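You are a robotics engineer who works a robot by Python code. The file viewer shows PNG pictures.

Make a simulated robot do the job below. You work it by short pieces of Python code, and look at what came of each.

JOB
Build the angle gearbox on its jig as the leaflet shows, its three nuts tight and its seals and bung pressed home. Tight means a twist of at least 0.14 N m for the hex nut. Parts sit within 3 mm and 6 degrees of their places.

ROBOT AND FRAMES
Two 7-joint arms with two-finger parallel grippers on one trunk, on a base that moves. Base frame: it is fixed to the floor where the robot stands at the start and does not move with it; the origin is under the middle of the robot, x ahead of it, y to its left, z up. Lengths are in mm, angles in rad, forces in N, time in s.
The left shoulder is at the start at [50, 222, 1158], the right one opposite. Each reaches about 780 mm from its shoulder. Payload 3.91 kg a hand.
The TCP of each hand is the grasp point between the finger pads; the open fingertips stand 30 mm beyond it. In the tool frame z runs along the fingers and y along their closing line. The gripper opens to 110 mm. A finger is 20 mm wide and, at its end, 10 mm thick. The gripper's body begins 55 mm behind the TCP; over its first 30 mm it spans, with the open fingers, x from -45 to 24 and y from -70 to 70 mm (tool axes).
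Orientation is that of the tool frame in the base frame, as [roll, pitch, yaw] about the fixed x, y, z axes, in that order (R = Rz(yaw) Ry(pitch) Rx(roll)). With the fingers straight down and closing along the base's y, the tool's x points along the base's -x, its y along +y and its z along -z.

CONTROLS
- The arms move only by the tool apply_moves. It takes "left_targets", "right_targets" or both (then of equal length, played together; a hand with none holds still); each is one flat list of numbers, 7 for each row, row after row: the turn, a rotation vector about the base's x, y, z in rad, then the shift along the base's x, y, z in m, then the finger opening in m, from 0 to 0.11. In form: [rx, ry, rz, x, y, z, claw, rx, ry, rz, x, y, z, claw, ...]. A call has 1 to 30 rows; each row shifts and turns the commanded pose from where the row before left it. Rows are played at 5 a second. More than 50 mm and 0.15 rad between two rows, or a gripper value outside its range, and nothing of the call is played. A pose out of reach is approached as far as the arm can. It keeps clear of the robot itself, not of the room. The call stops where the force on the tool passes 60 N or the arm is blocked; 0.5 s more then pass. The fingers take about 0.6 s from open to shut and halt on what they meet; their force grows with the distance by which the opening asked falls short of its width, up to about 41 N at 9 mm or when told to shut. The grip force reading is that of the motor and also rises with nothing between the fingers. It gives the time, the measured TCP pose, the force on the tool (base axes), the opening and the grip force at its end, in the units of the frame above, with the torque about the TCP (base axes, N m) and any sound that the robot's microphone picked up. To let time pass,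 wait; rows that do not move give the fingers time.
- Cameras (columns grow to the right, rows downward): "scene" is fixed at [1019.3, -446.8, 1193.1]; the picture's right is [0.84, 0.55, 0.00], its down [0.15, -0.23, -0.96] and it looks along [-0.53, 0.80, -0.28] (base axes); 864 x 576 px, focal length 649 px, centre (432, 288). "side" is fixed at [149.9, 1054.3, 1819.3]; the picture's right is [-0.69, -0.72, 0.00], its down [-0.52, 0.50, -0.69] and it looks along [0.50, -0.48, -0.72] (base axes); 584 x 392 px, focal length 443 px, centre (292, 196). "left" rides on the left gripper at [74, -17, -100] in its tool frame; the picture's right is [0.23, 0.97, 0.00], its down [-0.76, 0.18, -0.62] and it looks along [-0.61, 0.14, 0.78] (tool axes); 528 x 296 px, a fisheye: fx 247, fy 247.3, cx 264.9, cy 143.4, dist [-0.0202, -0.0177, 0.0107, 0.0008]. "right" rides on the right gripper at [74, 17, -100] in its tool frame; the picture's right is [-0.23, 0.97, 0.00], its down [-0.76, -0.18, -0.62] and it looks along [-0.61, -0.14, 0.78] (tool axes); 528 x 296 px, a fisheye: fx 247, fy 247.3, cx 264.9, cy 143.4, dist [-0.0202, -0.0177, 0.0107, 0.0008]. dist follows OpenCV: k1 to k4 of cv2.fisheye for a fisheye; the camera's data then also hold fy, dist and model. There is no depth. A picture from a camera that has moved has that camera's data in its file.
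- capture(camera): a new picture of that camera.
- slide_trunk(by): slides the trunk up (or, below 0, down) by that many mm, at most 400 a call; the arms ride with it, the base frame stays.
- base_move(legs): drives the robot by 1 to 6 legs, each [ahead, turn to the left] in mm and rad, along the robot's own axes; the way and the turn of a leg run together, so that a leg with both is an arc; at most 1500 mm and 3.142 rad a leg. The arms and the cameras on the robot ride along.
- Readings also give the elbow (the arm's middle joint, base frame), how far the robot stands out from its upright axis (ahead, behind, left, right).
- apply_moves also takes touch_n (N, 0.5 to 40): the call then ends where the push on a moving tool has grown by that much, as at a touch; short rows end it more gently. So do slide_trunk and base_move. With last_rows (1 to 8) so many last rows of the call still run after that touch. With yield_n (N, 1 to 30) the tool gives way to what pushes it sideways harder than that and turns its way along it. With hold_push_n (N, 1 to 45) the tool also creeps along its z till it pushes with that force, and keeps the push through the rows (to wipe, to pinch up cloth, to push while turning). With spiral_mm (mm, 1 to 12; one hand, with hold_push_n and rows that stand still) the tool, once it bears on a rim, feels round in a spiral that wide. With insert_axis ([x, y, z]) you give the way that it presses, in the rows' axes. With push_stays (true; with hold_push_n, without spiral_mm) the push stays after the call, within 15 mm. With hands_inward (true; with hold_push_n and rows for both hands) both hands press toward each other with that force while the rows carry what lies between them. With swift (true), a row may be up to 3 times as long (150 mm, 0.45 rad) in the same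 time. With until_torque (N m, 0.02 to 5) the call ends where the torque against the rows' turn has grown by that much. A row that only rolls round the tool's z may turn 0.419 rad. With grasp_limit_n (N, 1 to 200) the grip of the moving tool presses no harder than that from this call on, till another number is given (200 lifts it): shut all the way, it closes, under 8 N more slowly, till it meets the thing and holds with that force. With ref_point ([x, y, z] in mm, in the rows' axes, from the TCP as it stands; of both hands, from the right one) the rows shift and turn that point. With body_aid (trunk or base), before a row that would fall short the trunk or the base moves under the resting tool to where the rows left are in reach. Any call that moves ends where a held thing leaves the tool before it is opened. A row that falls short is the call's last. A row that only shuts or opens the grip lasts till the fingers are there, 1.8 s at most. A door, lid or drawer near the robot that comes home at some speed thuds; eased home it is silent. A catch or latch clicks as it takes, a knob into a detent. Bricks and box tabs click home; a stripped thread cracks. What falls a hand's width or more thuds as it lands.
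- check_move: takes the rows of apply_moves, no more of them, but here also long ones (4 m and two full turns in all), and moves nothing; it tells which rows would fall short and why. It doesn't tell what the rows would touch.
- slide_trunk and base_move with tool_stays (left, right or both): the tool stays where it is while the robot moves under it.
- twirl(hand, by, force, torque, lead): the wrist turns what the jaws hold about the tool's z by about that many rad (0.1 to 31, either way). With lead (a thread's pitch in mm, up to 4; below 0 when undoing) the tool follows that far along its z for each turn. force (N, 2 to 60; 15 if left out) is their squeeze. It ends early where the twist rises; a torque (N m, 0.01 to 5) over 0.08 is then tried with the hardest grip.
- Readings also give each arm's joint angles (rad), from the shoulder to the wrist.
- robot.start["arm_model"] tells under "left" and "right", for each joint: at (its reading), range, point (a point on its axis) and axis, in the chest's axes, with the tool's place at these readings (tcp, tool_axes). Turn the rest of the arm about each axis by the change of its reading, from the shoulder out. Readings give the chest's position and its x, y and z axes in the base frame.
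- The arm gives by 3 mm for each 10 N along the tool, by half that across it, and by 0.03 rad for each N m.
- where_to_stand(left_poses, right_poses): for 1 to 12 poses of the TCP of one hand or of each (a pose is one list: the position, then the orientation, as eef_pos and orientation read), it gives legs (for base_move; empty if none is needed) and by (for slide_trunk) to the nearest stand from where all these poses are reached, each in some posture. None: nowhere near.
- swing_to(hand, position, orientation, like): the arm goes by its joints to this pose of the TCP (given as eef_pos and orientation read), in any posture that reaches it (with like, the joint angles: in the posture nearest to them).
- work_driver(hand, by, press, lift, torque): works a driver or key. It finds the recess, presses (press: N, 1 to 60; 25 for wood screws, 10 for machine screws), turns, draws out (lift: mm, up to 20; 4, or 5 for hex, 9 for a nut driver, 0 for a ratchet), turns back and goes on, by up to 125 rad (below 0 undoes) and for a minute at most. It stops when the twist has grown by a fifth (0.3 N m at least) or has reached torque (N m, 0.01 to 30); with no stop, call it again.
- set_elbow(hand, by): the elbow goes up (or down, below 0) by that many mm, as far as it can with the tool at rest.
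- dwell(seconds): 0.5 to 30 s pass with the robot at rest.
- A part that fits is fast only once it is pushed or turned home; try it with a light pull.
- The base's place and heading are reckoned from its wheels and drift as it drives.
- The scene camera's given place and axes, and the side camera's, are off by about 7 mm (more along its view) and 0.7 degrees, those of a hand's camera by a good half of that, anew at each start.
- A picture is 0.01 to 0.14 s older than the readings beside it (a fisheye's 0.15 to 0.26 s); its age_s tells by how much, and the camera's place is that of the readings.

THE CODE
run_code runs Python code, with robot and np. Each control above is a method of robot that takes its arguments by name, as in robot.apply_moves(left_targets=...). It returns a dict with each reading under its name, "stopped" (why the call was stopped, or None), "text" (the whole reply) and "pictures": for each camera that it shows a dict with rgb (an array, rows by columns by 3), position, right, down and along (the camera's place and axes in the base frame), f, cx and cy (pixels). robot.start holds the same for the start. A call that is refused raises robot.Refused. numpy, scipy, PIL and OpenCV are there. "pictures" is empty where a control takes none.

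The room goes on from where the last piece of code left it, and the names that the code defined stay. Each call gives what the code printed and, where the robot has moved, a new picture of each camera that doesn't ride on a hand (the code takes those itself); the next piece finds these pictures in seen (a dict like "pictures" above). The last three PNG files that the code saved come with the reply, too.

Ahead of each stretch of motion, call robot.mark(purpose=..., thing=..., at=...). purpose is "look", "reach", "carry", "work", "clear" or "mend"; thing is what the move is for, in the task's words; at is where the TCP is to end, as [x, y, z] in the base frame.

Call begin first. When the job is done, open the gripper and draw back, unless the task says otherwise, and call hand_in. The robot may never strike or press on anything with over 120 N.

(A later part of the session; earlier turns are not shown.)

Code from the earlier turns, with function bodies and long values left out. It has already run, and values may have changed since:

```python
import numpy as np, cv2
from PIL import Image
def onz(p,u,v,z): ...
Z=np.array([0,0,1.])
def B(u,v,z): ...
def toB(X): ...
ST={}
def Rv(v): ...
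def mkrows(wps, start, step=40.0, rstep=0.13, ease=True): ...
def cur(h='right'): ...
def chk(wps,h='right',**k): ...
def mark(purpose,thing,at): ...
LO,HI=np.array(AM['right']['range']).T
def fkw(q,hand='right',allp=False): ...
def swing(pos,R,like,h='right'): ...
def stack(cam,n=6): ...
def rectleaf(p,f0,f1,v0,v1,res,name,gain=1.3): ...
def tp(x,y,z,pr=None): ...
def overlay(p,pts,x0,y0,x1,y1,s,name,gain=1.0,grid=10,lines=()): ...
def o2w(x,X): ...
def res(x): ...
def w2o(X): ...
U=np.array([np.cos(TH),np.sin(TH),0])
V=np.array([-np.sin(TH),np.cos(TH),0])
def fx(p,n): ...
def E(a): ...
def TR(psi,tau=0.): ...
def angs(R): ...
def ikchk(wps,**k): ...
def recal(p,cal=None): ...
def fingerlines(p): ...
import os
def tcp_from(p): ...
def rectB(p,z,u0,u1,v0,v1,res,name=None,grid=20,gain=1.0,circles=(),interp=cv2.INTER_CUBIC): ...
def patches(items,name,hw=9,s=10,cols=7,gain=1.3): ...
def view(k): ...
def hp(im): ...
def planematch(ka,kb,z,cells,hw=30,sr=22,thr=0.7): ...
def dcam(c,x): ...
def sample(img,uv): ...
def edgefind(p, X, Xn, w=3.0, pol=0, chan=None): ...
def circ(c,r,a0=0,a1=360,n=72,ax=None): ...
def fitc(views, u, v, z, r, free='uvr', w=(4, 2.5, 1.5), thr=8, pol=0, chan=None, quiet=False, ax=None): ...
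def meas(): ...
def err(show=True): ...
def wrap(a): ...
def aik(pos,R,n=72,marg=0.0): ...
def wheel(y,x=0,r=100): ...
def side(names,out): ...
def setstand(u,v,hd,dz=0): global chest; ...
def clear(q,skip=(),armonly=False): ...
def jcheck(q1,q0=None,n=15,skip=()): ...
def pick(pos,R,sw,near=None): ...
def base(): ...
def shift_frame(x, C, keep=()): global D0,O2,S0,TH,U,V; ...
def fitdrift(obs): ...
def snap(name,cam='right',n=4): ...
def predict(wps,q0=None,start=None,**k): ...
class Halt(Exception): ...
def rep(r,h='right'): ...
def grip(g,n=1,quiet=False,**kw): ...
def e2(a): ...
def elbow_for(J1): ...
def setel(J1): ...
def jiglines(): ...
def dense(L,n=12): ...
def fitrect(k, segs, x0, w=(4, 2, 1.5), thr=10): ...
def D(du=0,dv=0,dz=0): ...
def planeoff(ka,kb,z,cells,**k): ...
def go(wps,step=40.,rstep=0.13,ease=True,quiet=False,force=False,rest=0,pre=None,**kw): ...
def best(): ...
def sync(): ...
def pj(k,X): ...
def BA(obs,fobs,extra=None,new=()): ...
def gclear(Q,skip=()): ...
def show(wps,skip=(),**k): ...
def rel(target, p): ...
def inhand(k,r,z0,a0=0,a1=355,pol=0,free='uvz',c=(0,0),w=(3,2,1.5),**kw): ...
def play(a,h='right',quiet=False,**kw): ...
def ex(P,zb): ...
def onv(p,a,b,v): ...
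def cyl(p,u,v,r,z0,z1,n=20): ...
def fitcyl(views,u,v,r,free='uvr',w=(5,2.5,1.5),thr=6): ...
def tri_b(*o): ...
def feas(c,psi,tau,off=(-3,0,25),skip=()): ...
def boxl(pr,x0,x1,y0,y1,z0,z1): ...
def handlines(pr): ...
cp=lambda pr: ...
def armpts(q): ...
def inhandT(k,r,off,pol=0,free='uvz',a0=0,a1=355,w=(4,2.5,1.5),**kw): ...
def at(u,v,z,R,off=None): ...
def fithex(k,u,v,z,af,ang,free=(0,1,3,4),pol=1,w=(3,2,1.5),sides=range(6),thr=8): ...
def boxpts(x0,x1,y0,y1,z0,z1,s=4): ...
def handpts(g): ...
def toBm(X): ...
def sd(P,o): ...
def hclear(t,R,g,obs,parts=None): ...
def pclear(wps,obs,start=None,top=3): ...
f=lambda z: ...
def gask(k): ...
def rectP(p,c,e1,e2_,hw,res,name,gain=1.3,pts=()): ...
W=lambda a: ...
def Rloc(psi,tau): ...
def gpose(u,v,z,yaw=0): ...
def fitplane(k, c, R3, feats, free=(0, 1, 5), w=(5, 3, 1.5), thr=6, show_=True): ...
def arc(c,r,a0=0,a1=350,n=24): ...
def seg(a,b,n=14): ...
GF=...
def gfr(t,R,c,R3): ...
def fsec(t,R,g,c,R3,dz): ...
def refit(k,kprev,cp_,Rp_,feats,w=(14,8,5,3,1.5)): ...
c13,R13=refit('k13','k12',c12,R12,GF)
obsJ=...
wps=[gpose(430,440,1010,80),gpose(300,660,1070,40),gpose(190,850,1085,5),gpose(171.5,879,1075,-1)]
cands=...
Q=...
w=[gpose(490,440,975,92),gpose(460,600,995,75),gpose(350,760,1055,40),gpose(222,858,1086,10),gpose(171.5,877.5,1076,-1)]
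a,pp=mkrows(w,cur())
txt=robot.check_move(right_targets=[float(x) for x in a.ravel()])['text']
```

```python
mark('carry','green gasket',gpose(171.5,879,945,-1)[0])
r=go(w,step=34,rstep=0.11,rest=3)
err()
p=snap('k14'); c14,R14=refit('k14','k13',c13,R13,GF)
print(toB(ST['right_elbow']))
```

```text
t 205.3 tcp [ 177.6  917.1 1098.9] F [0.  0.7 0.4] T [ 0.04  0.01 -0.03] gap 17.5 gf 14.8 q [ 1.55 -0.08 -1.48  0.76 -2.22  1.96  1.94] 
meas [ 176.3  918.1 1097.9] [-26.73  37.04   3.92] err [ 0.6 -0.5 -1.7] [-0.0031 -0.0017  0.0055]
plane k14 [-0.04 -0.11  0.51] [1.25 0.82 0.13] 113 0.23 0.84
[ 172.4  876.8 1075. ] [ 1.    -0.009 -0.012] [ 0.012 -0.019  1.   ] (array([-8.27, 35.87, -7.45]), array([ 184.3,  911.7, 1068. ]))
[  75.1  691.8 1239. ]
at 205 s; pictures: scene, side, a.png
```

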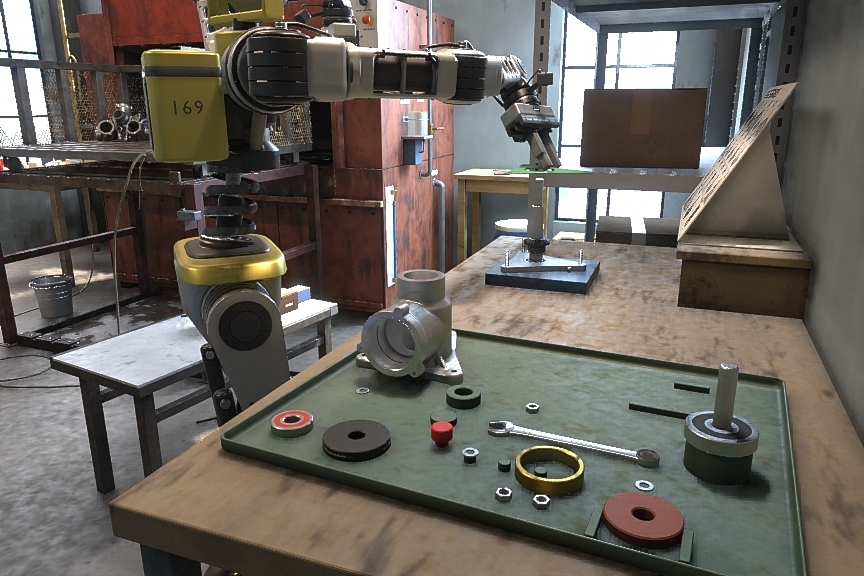

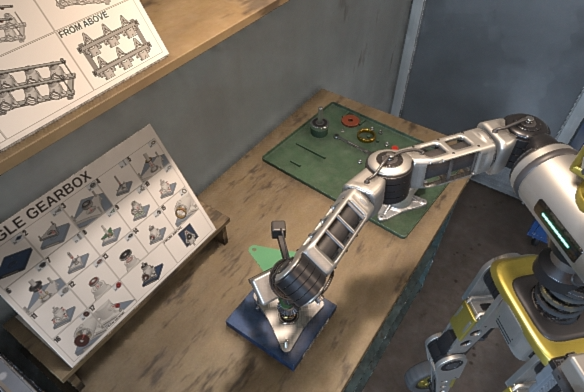

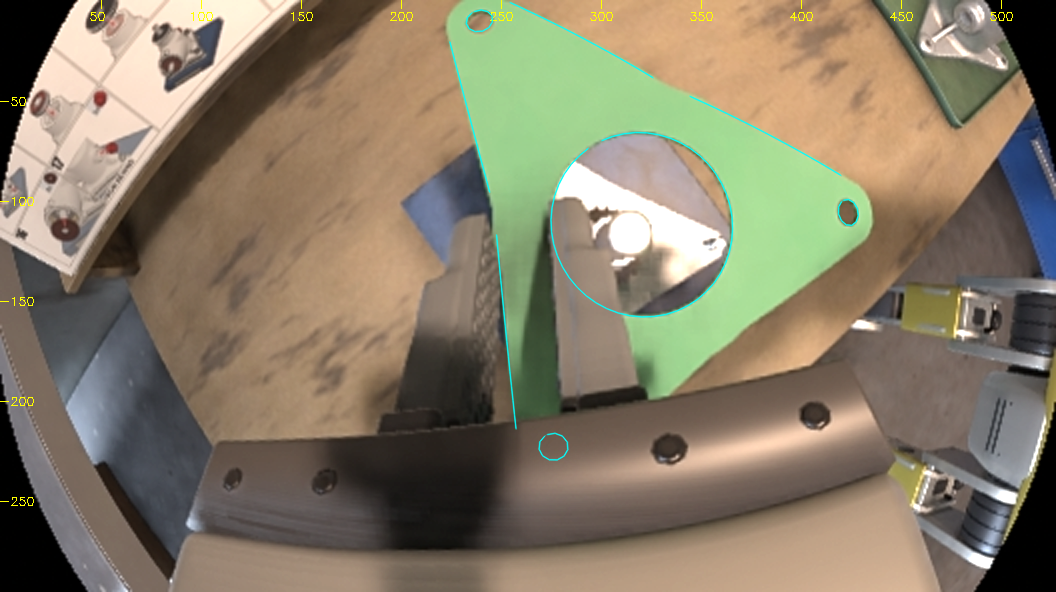

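```python
x=fitc(['k14'],172.6,879.2,1056,8.3,'uv',pol=-1)
x=fitc(['k14'],172.6,879.2,1056,8.3,'uvr',pol=-1)
ims=[view(k)['rgb'] for k in ['pj5','pj6','b7','b8','s7','m7','g7','t3','t4']]
Image.fromarray(np.vstack([np.hstack(ims[i:i+3]) for i in (0,3,6)])).save('a.png')
```

```text
{'u': 173.19, 'v': 878.98, 'z': 1056.0, 'r': 8.3} n 32 med 0.24 inl 0.81
{'u': 171.84, 'v': 879.61, 'z': 1056.0, 'r': 7.03} n 72 med 0.22 inl 0.96
at 205 s; pictures: a.png
```

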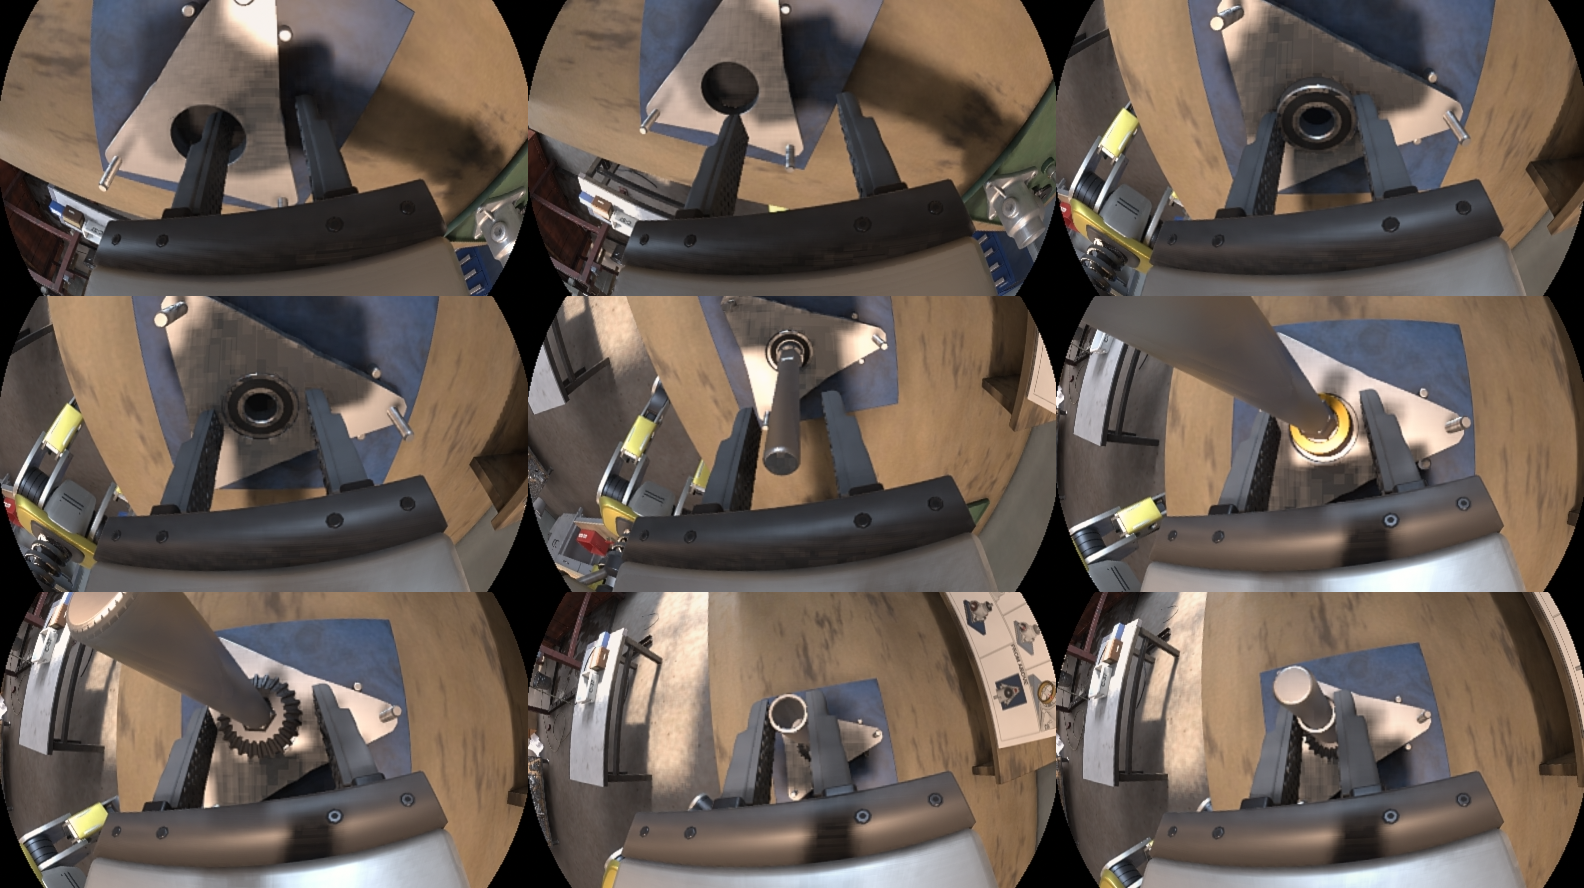

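```python
for a,b in GF: print(a[0].round(1),a[-1].round(1),len(a))
RB=np.stack([U,V,Z],1)
def Ry(yaw): return Rv([0,0,np.radians(yaw)])@RB
def yawof(R3): return np.degrees(np.arctan2(R3[:,0]@V,R3[:,0]@U))
hl,hw=95.15,90.3
def oseg(a,b,n=20):
    P,Q=seg(a,b,n); 
    if np.linalg.norm(Q.mean(0))<np.linalg.norm(P.mean(0)): Q=2*P-Q
    return P,Q
JF=[oseg((hl,-hw+5),(hl,hw-5),40),oseg((-hl,-hw+5),(-hl,hw-5),40),oseg((-hl+5,hw),(hl-5,hw),40),oseg((-hl+5,-hw),(hl-5,-hw),40)]
lines=[f for f in GF if np.linalg.norm(f[0][0]-f[0][-1])>20 and abs(np.linalg.norm(f[0],axis=1).std())>0.5]
print(len(lines))
tiles=[]
for k in['pj6','s7','m7','g7','b8','t4']:
    cj,Rj,Lj=fitplane(k,B(190.5,879,885.2),Ry(0),JF,free=(0,1,2,5),w=(4,2.5,1.5),thr=10)
    cp2,Rp,Lp=fitplane(k,B(171,879,cj[2]+12.1),Ry(-1),lines,free=(0,1,5),w=(4,2.5,1.5),thr=10)
    print(k,'jig',toB(cj),round(yawof(Rj),2),'plate',toB(cp2),round(yawof(Rp),2),'rel',(Rj.T@(cp2-cj)).round(2),round(yawof(Rp)-yawof(Rj),2))
    overlay(view(k),[],80,0,450,220,2,'t.png',lines=Lj+Lp,grid=None,gain=1.2); tiles.append(np.array(Image.open('t.png')))
os.remove('t.png')
Image.fromarray(np.vstack([np.hstack(tiles[i:i+2]) for i in (0,2,4)])).save('a.png')
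```

```text
[28.8  0. ] [28.4 -5. ] 48
[93.  0.] [92.9 -0.8] 12
[-35.1  64. ] [-35.2  63.2] 12
[-35.1 -64. ] [-35.2 -64.8] 12
[88.  12.6] [36.  32.7] 14
[ 88.  -12.6] [ 36.  -32.7] 14
[24.  38.8] [-28.  70.] 14
[ 24.  -38.8] [-28. -70.] 14
4
plane pj6 [-0.57 -0.71 -0.02] [0.   0.   0.01] 96 0.16 0.93
plane pj6 [ 0.4  -1.16  0.  ] [ 0.  0. -0.] 46 0.39 0.72
pj6 jig [189.9 878.3 885.2] 0.01 plate [171.4 877.8 897.3] -1.0 rel [-18.56  -0.46  12.1 ] -1.01
plane s7 [ 0.87 -0.15  1.7 ] [ 0.    0.   -0.12] 83 0.18 0.96
plane s7 [ 1.5  -0.43  0.  ] [0.   0.   0.59] 42 0.24 0.88
s7 jig [191.4 878.9 886.9] -0.12 plate [172.5 878.5 899. ] -0.41 rel [-18.87  -0.35  12.1 ] -0.29
plane m7 [ 0.2  -0.44  1.24] [ 0.   0.  -0.2] 84 0.15 0.95
plane m7 [1.21 0.15 0.  ] [0.   0.   0.41] 43 0.26 0.77
m7 jig [190.7 878.6 886.4] -0.2 plate [172.2 879.1 898.5] -0.59 rel [-18.49   0.5   12.1 ] -0.39
plane g7 [0.84 0.6  0.07] [ 0.    0.   -0.09] 84 0.1 0.92
plane g7 [1.34 1.27 0.  ] [0.   0.   0.35] 43 0.22 0.86
g7 jig [191.3 879.6 885.3] -0.09 plate [172.4 880.2 897.4] -0.65 rel [-18.98   0.62  12.1 ] -0.57
plane b8 [ 0.79 -0.49  0.41] [ 0.    0.   -0.31] 92 0.13 0.92
plane b8 [ 0.53 -0.84  0.  ] [0.   0.   0.43] 48 0.26 0.79
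b8 jig [191.3 878.5 885.6] -0.31 plate [171.5 878.2 897.7] -0.57 rel [-19.76  -0.46  12.1 ] -0.26
plane t4 [-0.05 -0.19  2.28] [ 0.    0.   -0.07] 96 0.15 0.96
plane t4 [0.74 0.58 0.  ] [0.   0.   0.26] 42 0.2 0.88
t4 jig [190.4 878.8 887.5] -0.07 plate [171.7 879.6 899.6] -0.74 rel [-18.7    0.74  12.1 ] -0.66
at 205 s; pictures: a.png
```

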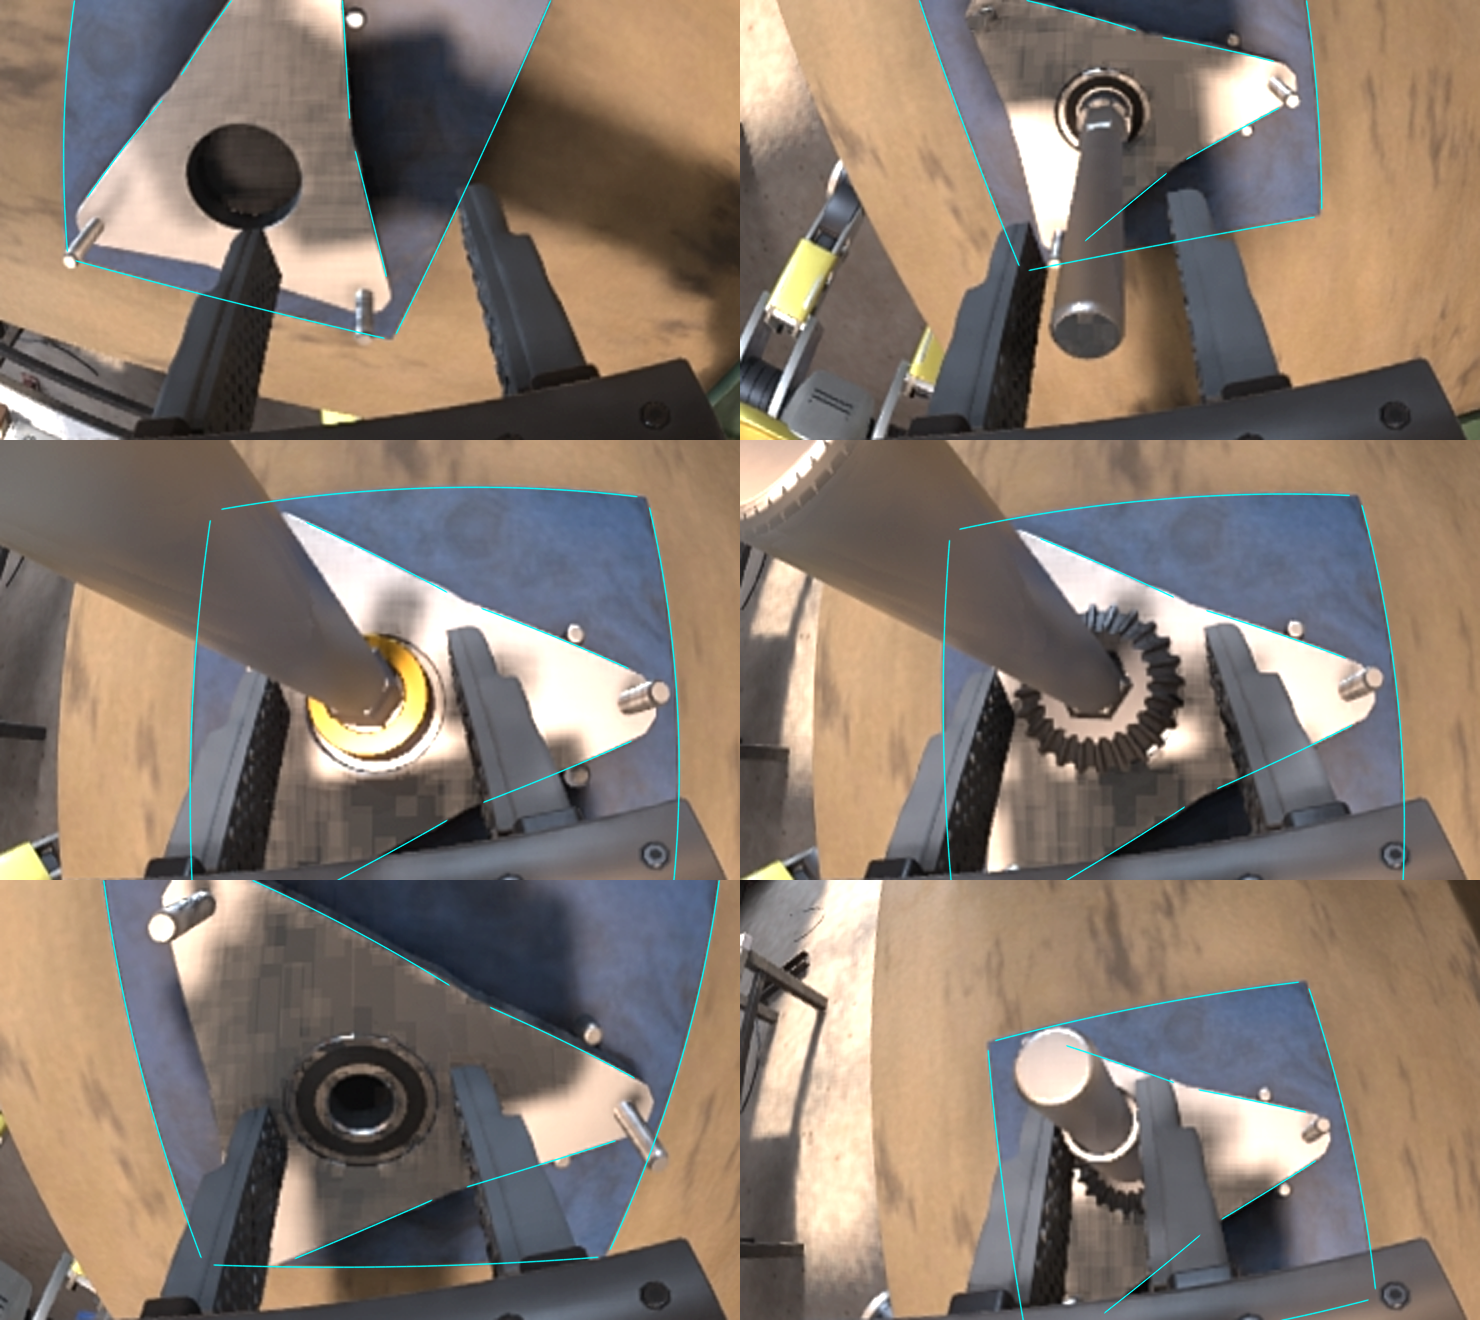

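```python
pts={'pj6':[('B',114.5,129.5),('C',260.5,167.5)],'s7':[('A',355.5,49.5),('C',236.5,131)],'b8':[('B',159.5,23.5),('A',409.5,140.5)],'m7':[('A',409,125)],'g7':[('A',395.5,118)]}
for k,L in pts.items():
    cj,Rj,Lj=fitplane(k,B(190.5,879,885.2),Ry(0),JF,free=(0,1,2,5),w=(4,2.5,1.5),thr=10,show_=False)
    for n,u,v in L:
        print(k,n,[(Rj.T@(onz(view(k),u,v,cj[2]+h)-cj)).round(1).tolist() for h in(40,41.5)])
t,R=view('k14')['tcp']
tl=R14.T@(t-c14); RL=R14.T@R
w=[gpose(171.5,878.3,962,-0.6)]
pclear(w,obsJ); show(w)
r=go(w,step=25,rest=3)
err()
p=snap('k15'); c15,R15=refit('k15','k14',c14,R14,GF)
cj,Rj,Lj=fitplane('k15',B(190.5,879,885.2),Ry(0),JF,free=(0,1,2,5),w=(4,2.5,1.5),thr=10)
print(toB(cj),yawof(Rj),'gasket in jig',(Rj.T@(c15-cj)).round(2),yawof(R15)-yawof(Rj))
overlay(view('k15'),[],100,0,500,240,3,'b.png',lines=Lj,grid=20,gain=1.2)
```

```text
pj6 B [[-59.0, 64.8, 40.0], [-57.6, 63.9, 41.5]]
pj6 C [[-60.2, -63.1, 40.0], [-58.8, -62.6, 41.5]]
s7 A [[68.3, -0.8, 40.0], [67.9, -0.3, 41.5]]
s7 C [[-60.5, -63.4, 40.0], [-60.0, -62.5, 41.5]]
b8 B [[-60.5, 63.3, 40.0], [-59.9, 63.5, 41.5]]
b8 A [[68.4, -1.0, 40.0], [67.2, 0.2, 41.5]]
m7 A [[68.5, 0.2, 40.0], [67.8, -0.1, 41.5]]
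g7 A [[68.0, -0.0, 40.0], [67.4, -0.3, 41.5]]
[(12.7, 'f+', 'tube', [175.0, 920.0, 990.0]), (15.4, 'f+', 'shaft', [175.0, 919.0, 1041.0]), (16.5, 'f+', 'gear2', [175.0, 920.0, 984.0])]
rows 3 worst 0.3 arm clear (70, 'jshaft') qend [ 1.35 -0.18 -1.56  0.56 -2.3   1.77  1.97] margin [1.48 0.22 1.   0.53 0.56 0.1  1.03] maxwd 574 elbow z 1181
   hand clear (6, 'jtube')
t 207.8 tcp [176.4 919.4 982.9] F [-0.4  0.4  0.7] T [-0.   -0.02  0.05] gap 17.5 gf 14.8 q [ 1.35 -0.16 -1.57  0.59 -2.29  1.76  1.98] 
meas [174.9 918.  983.9] [-26.42  38.14   4.44] err [-0.3 -2.  -0.3] [ 0.0023 -0.0003  0.0077]
plane k15 [-0.12  0.08 -0.35] [-0.55 -0.33  0.02] 100 0.28 0.75
[171.4 876.4 961.2] [ 1.    -0.002  0.006] [-0.006  0.007  1.   ] (array([-8.17, 35.9 , -6.84]), array([183.4, 911.2, 954.2]))
plane k15 [ 0.26 -0.57  0.19] [0.   0.   0.21] 77 0.17 0.84
[190.8 878.4 885.4] 0.21243728412210264 gasket in jig [-19.34  -1.95  75.83] -0.3488493320263036
at 208 s; pictures: scene, side, a.png, b.png
```

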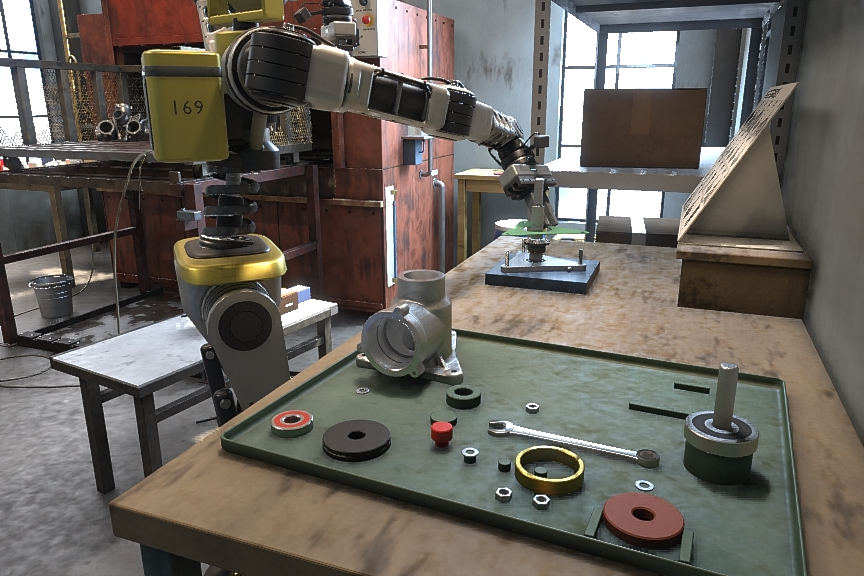

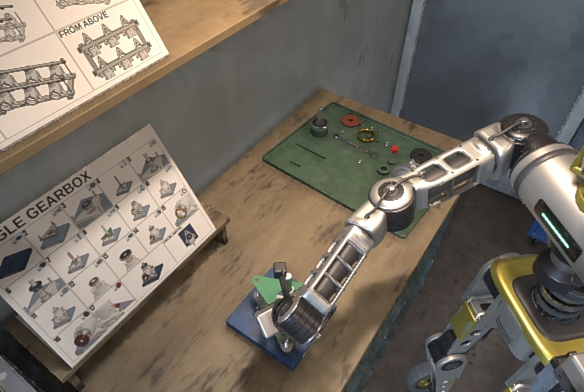

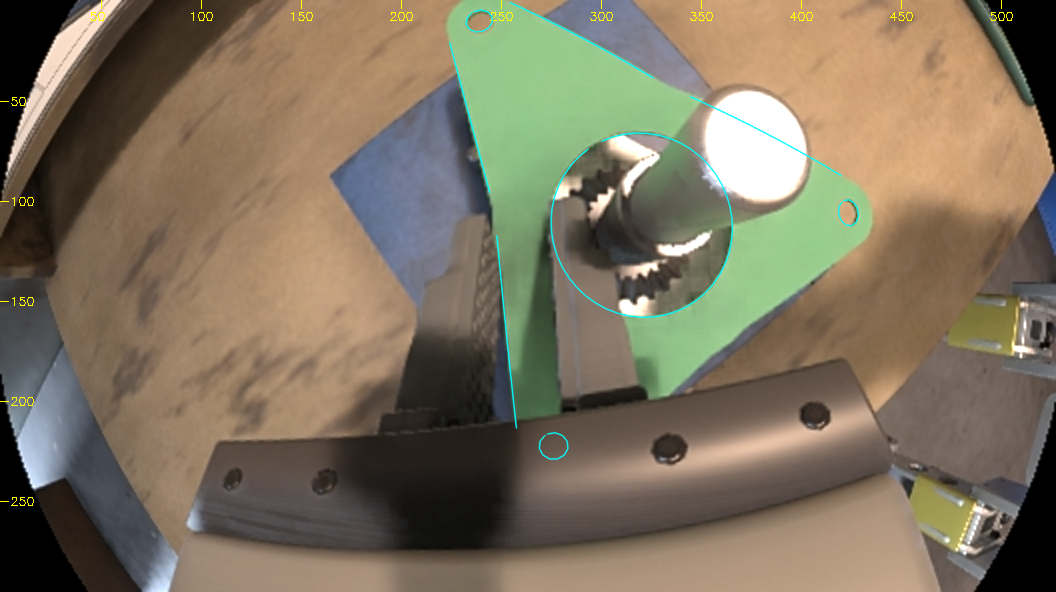

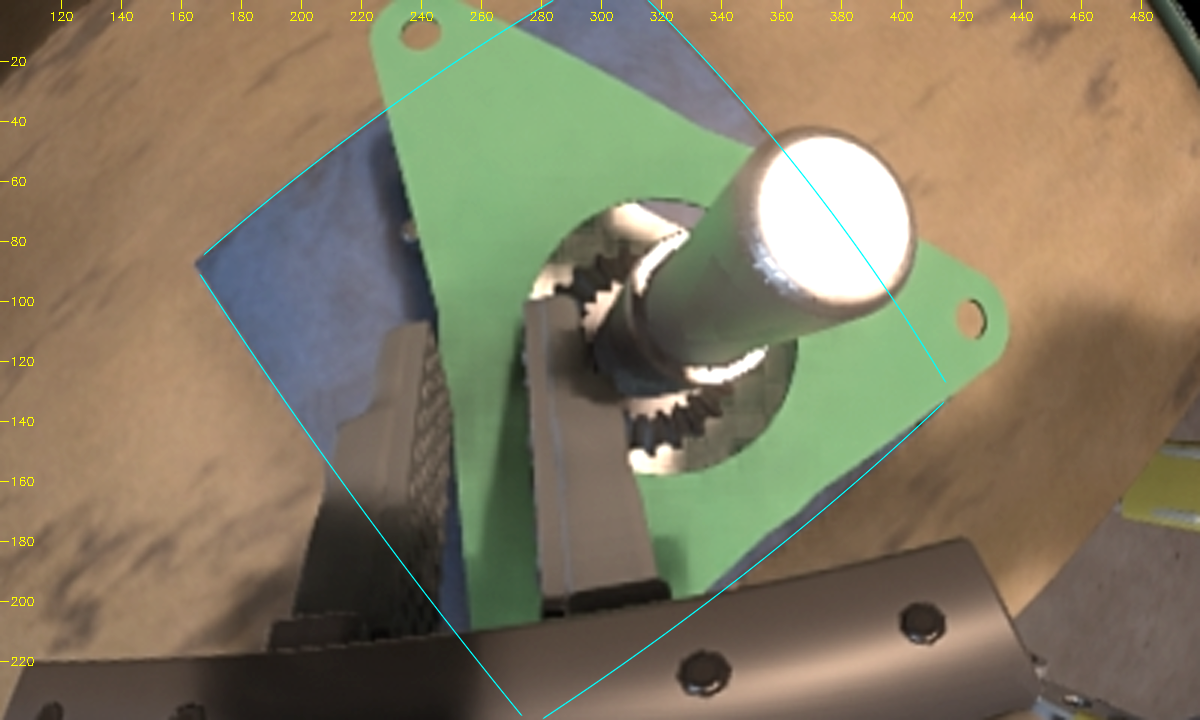

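```python
p0,R0,_=cur()
d=Rj@np.array([-19.9+19.34,0.1+1.95,61.5-75.83])
r=go([(p0+d,R0)],step=5,rest=3,touch_n=2)
err()
p=snap('k16'); c16,R16=refit('k16','k15',c15,R15,GF)
cj,Rj,Lj=fitplane('k16',B(190.5,879,885.2),Ry(0),JF,free=(0,1,2,5),w=(4,2.5,1.5),thr=10)
print(toB(cj),yawof(Rj),'gasket in jig',(Rj.T@(c16-cj)).round(2),yawof(R16)-yawof(Rj))
cyl_=fitcyl([('k16',1010,1048)],172,879,8.5,'uv')
print('shaft in jig',(Rj.T@(B(cyl_[0],cyl_[1],1030)-cj)).round(2))
```

```text
t 209.1 tcp [175.3 921.4 969.9] F [ 1.1  0.4 -0.3] T [ 0.02 -0.02  0.01] gap 17.5 gf 14.4 q [ 1.33 -0.19 -1.58  0.52 -2.3   1.72  1.97] 
meas [175.  919.6 970.4] [-26.46  38.06   4.38] err [ 0.3 -2.5  0.5] [0.0038 0.0004 0.0069]
plane k16 [-0.03  0.07 -0.08] [-0.24 -0.1  -0.04] 100 0.23 0.75
[171.4 878.1 947.6] [ 1.    -0.004  0.007] [-0.007  0.01   1.   ] (array([-8.17, 35.87, -6.63]), array([183.4, 912.8, 940.7]))
plane k16 [ 1.24 -1.82  0.53] [0.   0.   0.08] 81 0.16 0.83
[191.7 877.2 885.7] 0.07634192471182012 gasket in jig [-20.34   0.95  61.85] -0.2997690521518891
{'u': 172.36, 'v': 877.19, 'r': 8.5} 35 0.1
shaft in jig [-19.39   0.04 144.27]
at 209 s; pictures: scene, side, a.png
```

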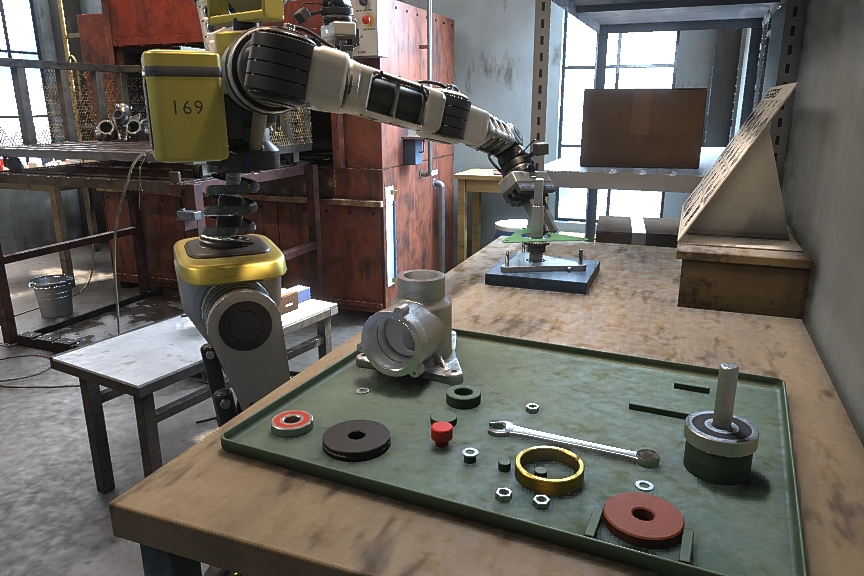

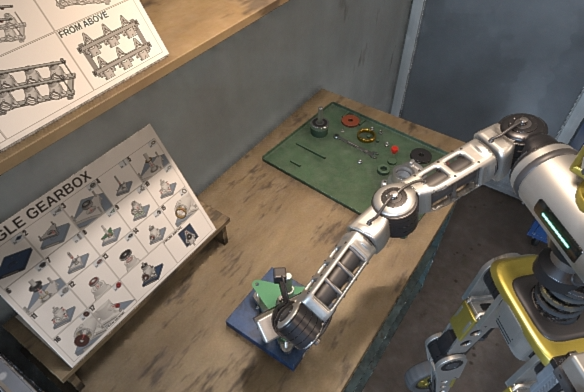

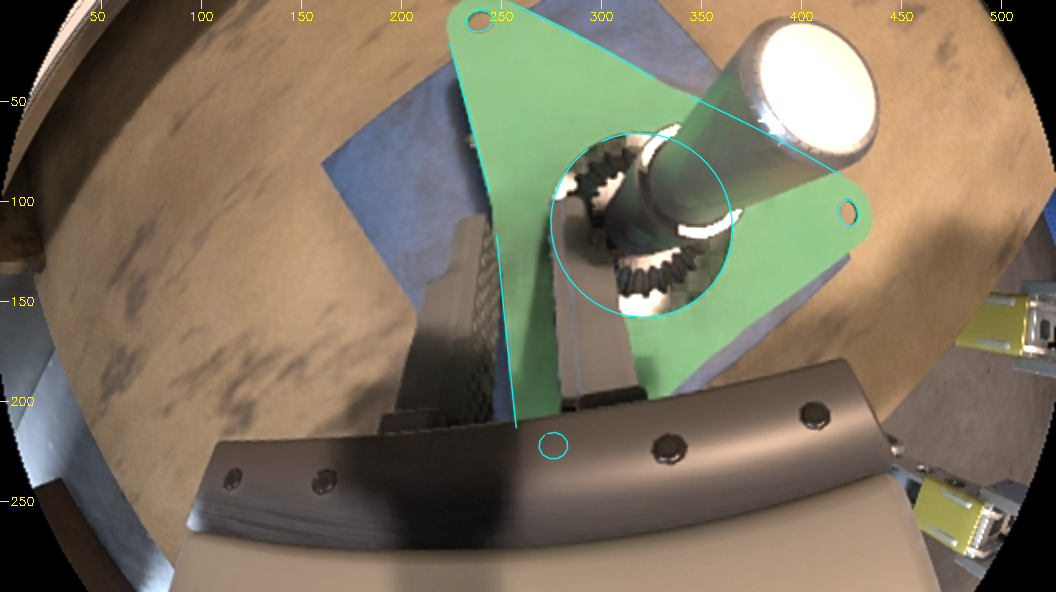

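```python
p0,R0,_=cur()
r=go([(p0+D(0.2,-0.8,-2),R0)],step=5,rest=3,touch_n=1.5)
p=snap('k17'); c17,R17=refit('k17','k16',c16,R16,GF)
cj,Rj,Lj=fitplane('k17',B(190.5,879,885.2),Ry(0),JF,free=(0,1,2,5),w=(4,2.5,1.5),thr=10)
print(toB(cj),yawof(Rj),'gasket in jig',(Rj.T@(c17-cj)).round(2),yawof(R17)-yawof(Rj))
os.remove('a.png')
```

```text
t 210.1 tcp [174.6 920.7 967.4] F [ 1.2 -0.2 -0.1] T [ 0.02 -0.01  0.  ] gap 17.5 gf 14.8 q [ 1.33 -0.19 -1.58  0.53 -2.3   1.72  1.97] 
plane k17 [-0.01 -0.01 -0.1 ] [-0.08  0.   -0.  ] 96 0.24 0.74
[169.4 878.8 946.7] [ 1.    -0.007  0.007] [-0.007  0.012  1.   ] (array([-8.17, 35.88, -6.48]), array([181.5, 913.5, 939.9]))
plane k17 [-0.47 -1.15  0.74] [ 0.   0.  -0.1] 78 0.19 0.81
[190.  877.9 885.9] -0.09679938139191845 gasket in jig [-20.63   0.92  60.78] -0.2857072735705345
at 210 s; pictures: scene, side
```

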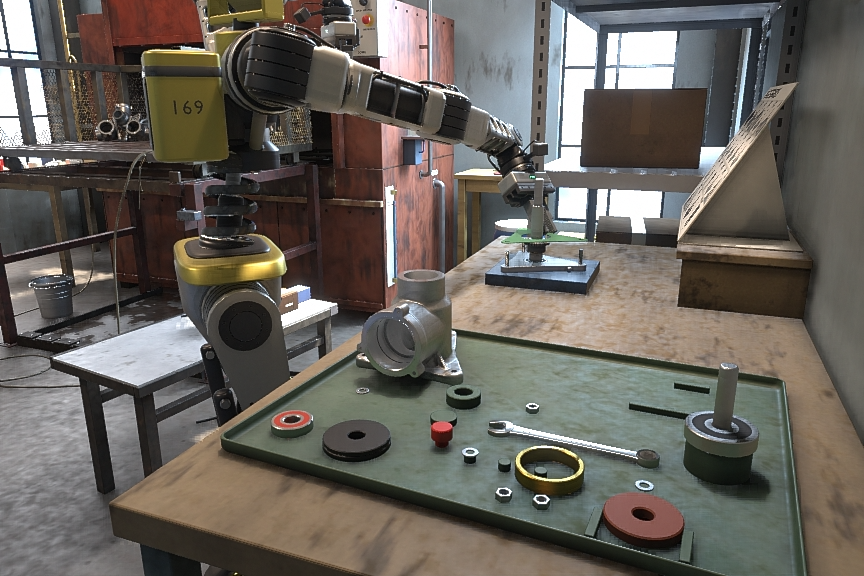

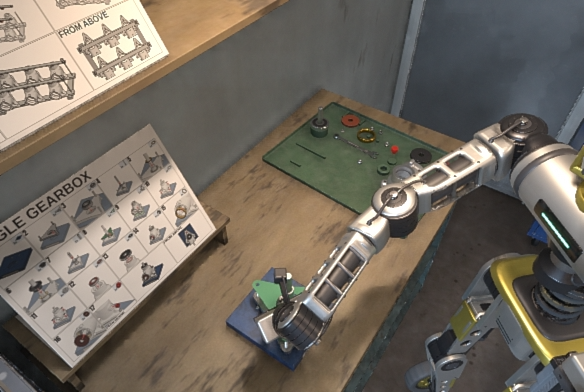

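```python
p0,R0,_=cur()
r=go([(p0+D(0.7,-1.1,-1),R0)],step=5,rest=3,touch_n=1.5)
p=snap('k18'); c18,R18=refit('k18','k17',c17,R17,GF)
cj,Rj,Lj=fitplane('k18',B(190.5,879,885.2),Ry(0),JF,free=(0,1,2,5),w=(4,2.5,1.5),thr=10)
print(toB(cj),yawof(Rj),'gasket in jig',(Rj.T@(c18-cj)).round(2),yawof(R18)-yawof(Rj))
os.remove('a.png')
e=Rj.T@(c18-cj)-np.array([-20.1,0,0])
if np.hypot(e[0],e[1])<0.8:
    mark('clear','green gasket',cur()[0])
    r=play([[0,0,0,0,0,0,0.0245]]*4,grasp_limit_n=200)
    p=snap('k19'); Image.fromarray(p['rgb']).resize((1056,592),Image.BICUBIC).save('a.png')
```

```text
t 211.1 tcp [175.6 919.9 967.9] F [-0.1 -0.1  0. ] T [-0.03 -0.01 -0.05] gap 17.5 gf 14.9 q [ 1.33 -0.19 -1.58  0.52 -2.3   1.72  1.97] 
plane k18 [-0.03  0.    0.06] [ 0.31  0.02 -0.03] 97 0.29 0.73
[172.5 877.1 943.5] [ 1.    -0.004  0.007] [-0.007  0.008  1.   ] (array([-8.13, 35.86, -6.73]), array([184.6, 911.8, 936.6]))
plane k18 [ 1.78 -1.83 -1.35] [0.  0.  0.1] 81 0.2 0.79
[192.3 877.2 883.8] 0.0989525004911646 gasket in jig [-19.78  -0.07  59.66] -0.3413915113127977
t 212.3 tcp [175.4 920.  968.2] F [-0.8  1.3  1.4] T [ 0.01  0.03 -0.04] gap 24.7 gf 0.0 q [ 1.33 -0.19 -1.58  0.52 -2.3   1.72  1.97]
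at 212 s; pictures: scene, side, a.png
```

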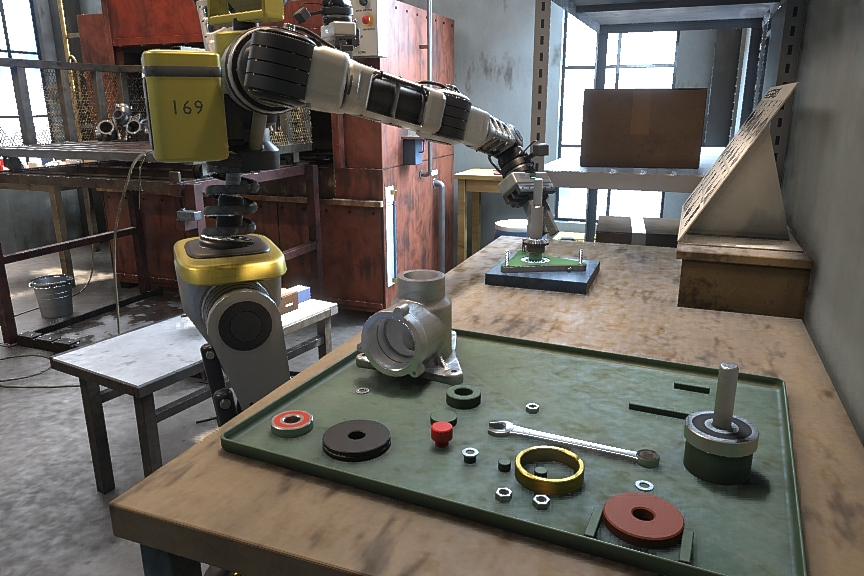

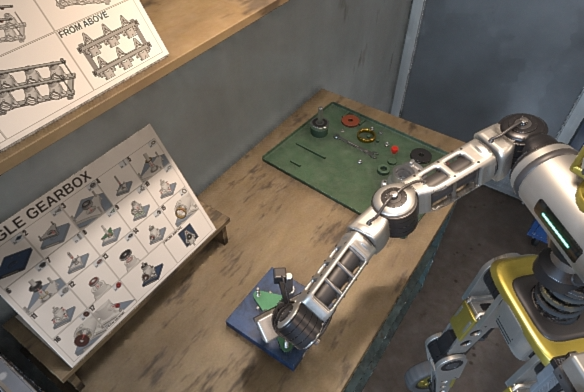

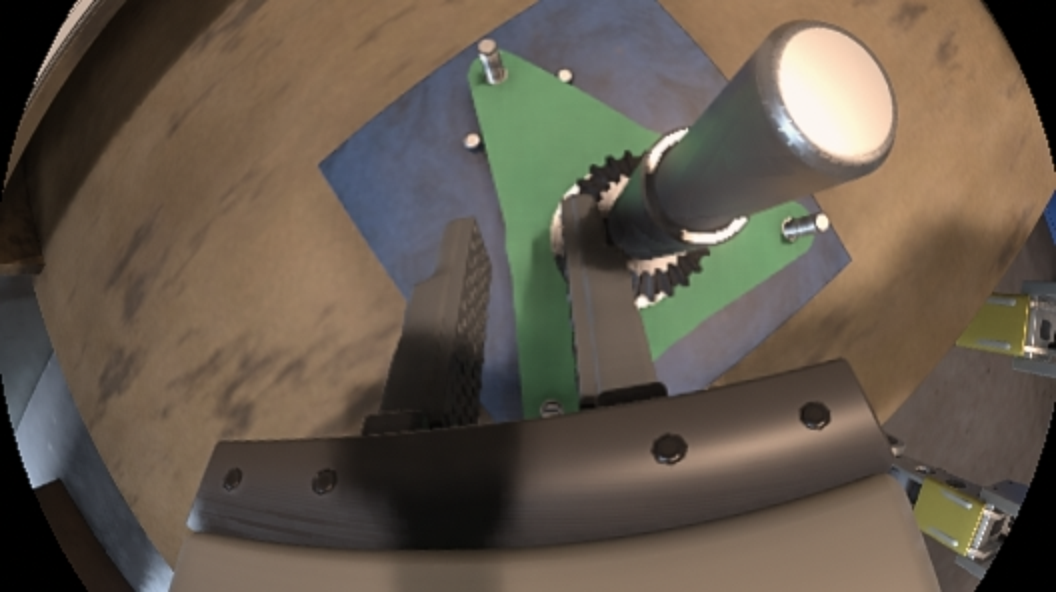

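```python
s=snap('s_h0','scene',n=8); d_=snap('d_h0','side',n=8)
def ring(u,v,z,r): return circ(B(u,v,z),r)
L=[ring(129.3,387.3,982.7,28),ring(129.3,387.3,958,28),ring(129.3,387.3,950,40)]
overlay(s,[],345,255,485,400,6,'a.png',lines=L,grid=20,gain=1.2)
overlay(d_,[],365,150,440,230,10,'b.png',lines=L,grid=20,gain=1.2)
side(['a.png','b.png'],'c.png')
for psi in(86.5,116,146):
    for nm,pos,ps in(('pick',B(129.3,387.3,989),psi),('lift',B(160,420,1060),psi),('high',B(171,879,1190),psi-87),('set',B(171,879,1024),psi-87)):
        S=aik(pos,TR(ps,0),36,0.05); S=S[(S[:,5]>0)&(S[:,2]<0.3)]
        print(psi,nm,len(S)); 
        if len(S): print(S.round(2)[[0,len(S)//2,-1]])
```

```text
86.5 pick 12
[[   2.34    2.47   -2.17    2.42   -2.02    1.95   -0.68 -120.    -67.31  200.82 1079.43]
 [   0.91    2.17   -1.48    2.42   -1.68    1.     -0.42  -60.     -0.13  182.96 1336.62]
 [  -0.21    2.49   -0.96    2.42   -1.24    0.18   -0.58  -10.     79.82  352.58 1461.31]]
86.5 lift 9
[[   2.21    2.1    -1.97    2.36   -1.67    1.91   -0.42 -110.     16.69  187.28 1157.01]
 [   0.91    2.12   -1.11    2.36   -1.42    1.25   -0.43  -70.     11.92  187.8  1336.6 ]
 [   0.14    2.51   -0.82    2.36   -0.99    0.64   -0.72  -30.     20.71  303.   1474.18]]
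86.5 high 7
[[   1.72    0.29   -1.33    1.05   -1.58    1.89    1.57 -100.    149.36  605.15 1291.25]
 [   1.99    0.28   -1.87    1.05   -1.14    1.63    1.52  -70.    135.2   593.58 1355.62]
 [   2.21    0.15   -2.37    1.05   -0.68    1.42    1.36  -40.     95.11  601.93 1408.55]]
86.5 set 10
[[   1.15    0.23   -0.88    1.17   -2.2     1.89    1.49 -130.    130.24  604.4  1134.8 ]
 [   1.62    0.35   -1.77    1.17   -1.46    1.43    1.61  -80.    160.8   593.2  1253.47]
 [   1.95    0.15   -2.44    1.17   -0.82    1.07    1.44  -40.    121.24  623.84 1339.56]]
116 pick 12
[[   2.34    2.47   -2.17    2.42   -2.02    1.95   -1.2  -120.    -67.31  200.82 1079.43]
 [   0.91    2.17   -1.48    2.42   -1.68    1.     -0.94  -60.     -0.13  182.96 1336.62]
 [  -0.21    2.49   -0.96    2.42   -1.24    0.18   -1.09  -10.     79.82  352.58 1461.31]]
116 lift 9
[[   2.21    2.1    -1.97    2.36   -1.67    1.91   -0.93 -110.     16.69  187.28 1157.01]
 [   0.91    2.12   -1.11    2.36   -1.42    1.25   -0.95  -70.     11.92  187.8  1336.6 ]
 [   0.14    2.51   -0.82    2.36   -0.99    0.64   -1.23  -30.     20.71  303.   1474.18]]
116 high 7
[[   1.72    0.29   -1.33    1.05   -1.58    1.89    1.06 -100.    149.36  605.15 1291.25]
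 [   1.99    0.28   -1.87    1.05   -1.14    1.63    1.    -70.    135.2   593.58 1355.62]
 [   2.21    0.15   -2.37    1.05   -0.68    1.42    0.84  -40.     95.11  601.93 1408.55]]
116 set 10
[[   1.15    0.23   -0.88    1.17   -2.2     1.89    0.98 -130.    130.24  604.4  1134.8 ]
 [   1.62    0.35   -1.77    1.17   -1.46    1.43    1.1   -80.    160.8   593.2  1253.47]
 [   1.95    0.15   -2.44    1.17   -0.82    1.07    0.93  -40.    121.24  623.84 1339.56]]
146 pick 12
[[   2.34    2.47   -2.17    2.42   -2.02    1.95   -1.72 -120.    -67.31  200.82 1079.43]
 [   0.91    2.17   -1.48    2.42   -1.68    1.     -1.46  -60.     -0.13  182.96 1336.62]
 [  -0.21    2.49   -0.96    2.42   -1.24    0.18   -1.62  -10.     79.82  352.58 1461.31]]
146 lift 9
[[   2.21    2.1    -1.97    2.36   -1.67    1.91   -1.46 -110.     16.69  187.28 1157.01]
 [   0.91    2.12   -1.11    2.36   -1.42    1.25   -1.47  -70.     11.92  187.8  1336.6 ]
 [   0.14    2.51   -0.82    2.36   -0.99    0.64   -1.76  -30.     20.71  303.   1474.18]]
146 high 7
[[   1.72    0.29   -1.33    1.05   -1.58    1.89    0.54 -100.    149.36  605.15 1291.25]
 [   1.99    0.28   -1.87    1.05   -1.14    1.63    0.48  -70.    135.2   593.58 1355.62]
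 [   2.21    0.15   -2.37    1.05   -0.68    1.42    0.32  -40.     95.11  601.93 1408.55]]
146 set 10
[[   1.15    0.23   -0.88    1.17   -2.2     1.89    0.45 -130.    130.24  604.4  1134.8 ]
 [   1.62    0.35   -1.77    1.17   -1.46    1.43    0.57  -80.    160.8   593.2  1253.47]
 [   1.95    0.15   -2.44    1.17   -0.82    1.07    0.4   -40.    121.24  623.84 1339.56]]
at 212 s; pictures: c.png
```

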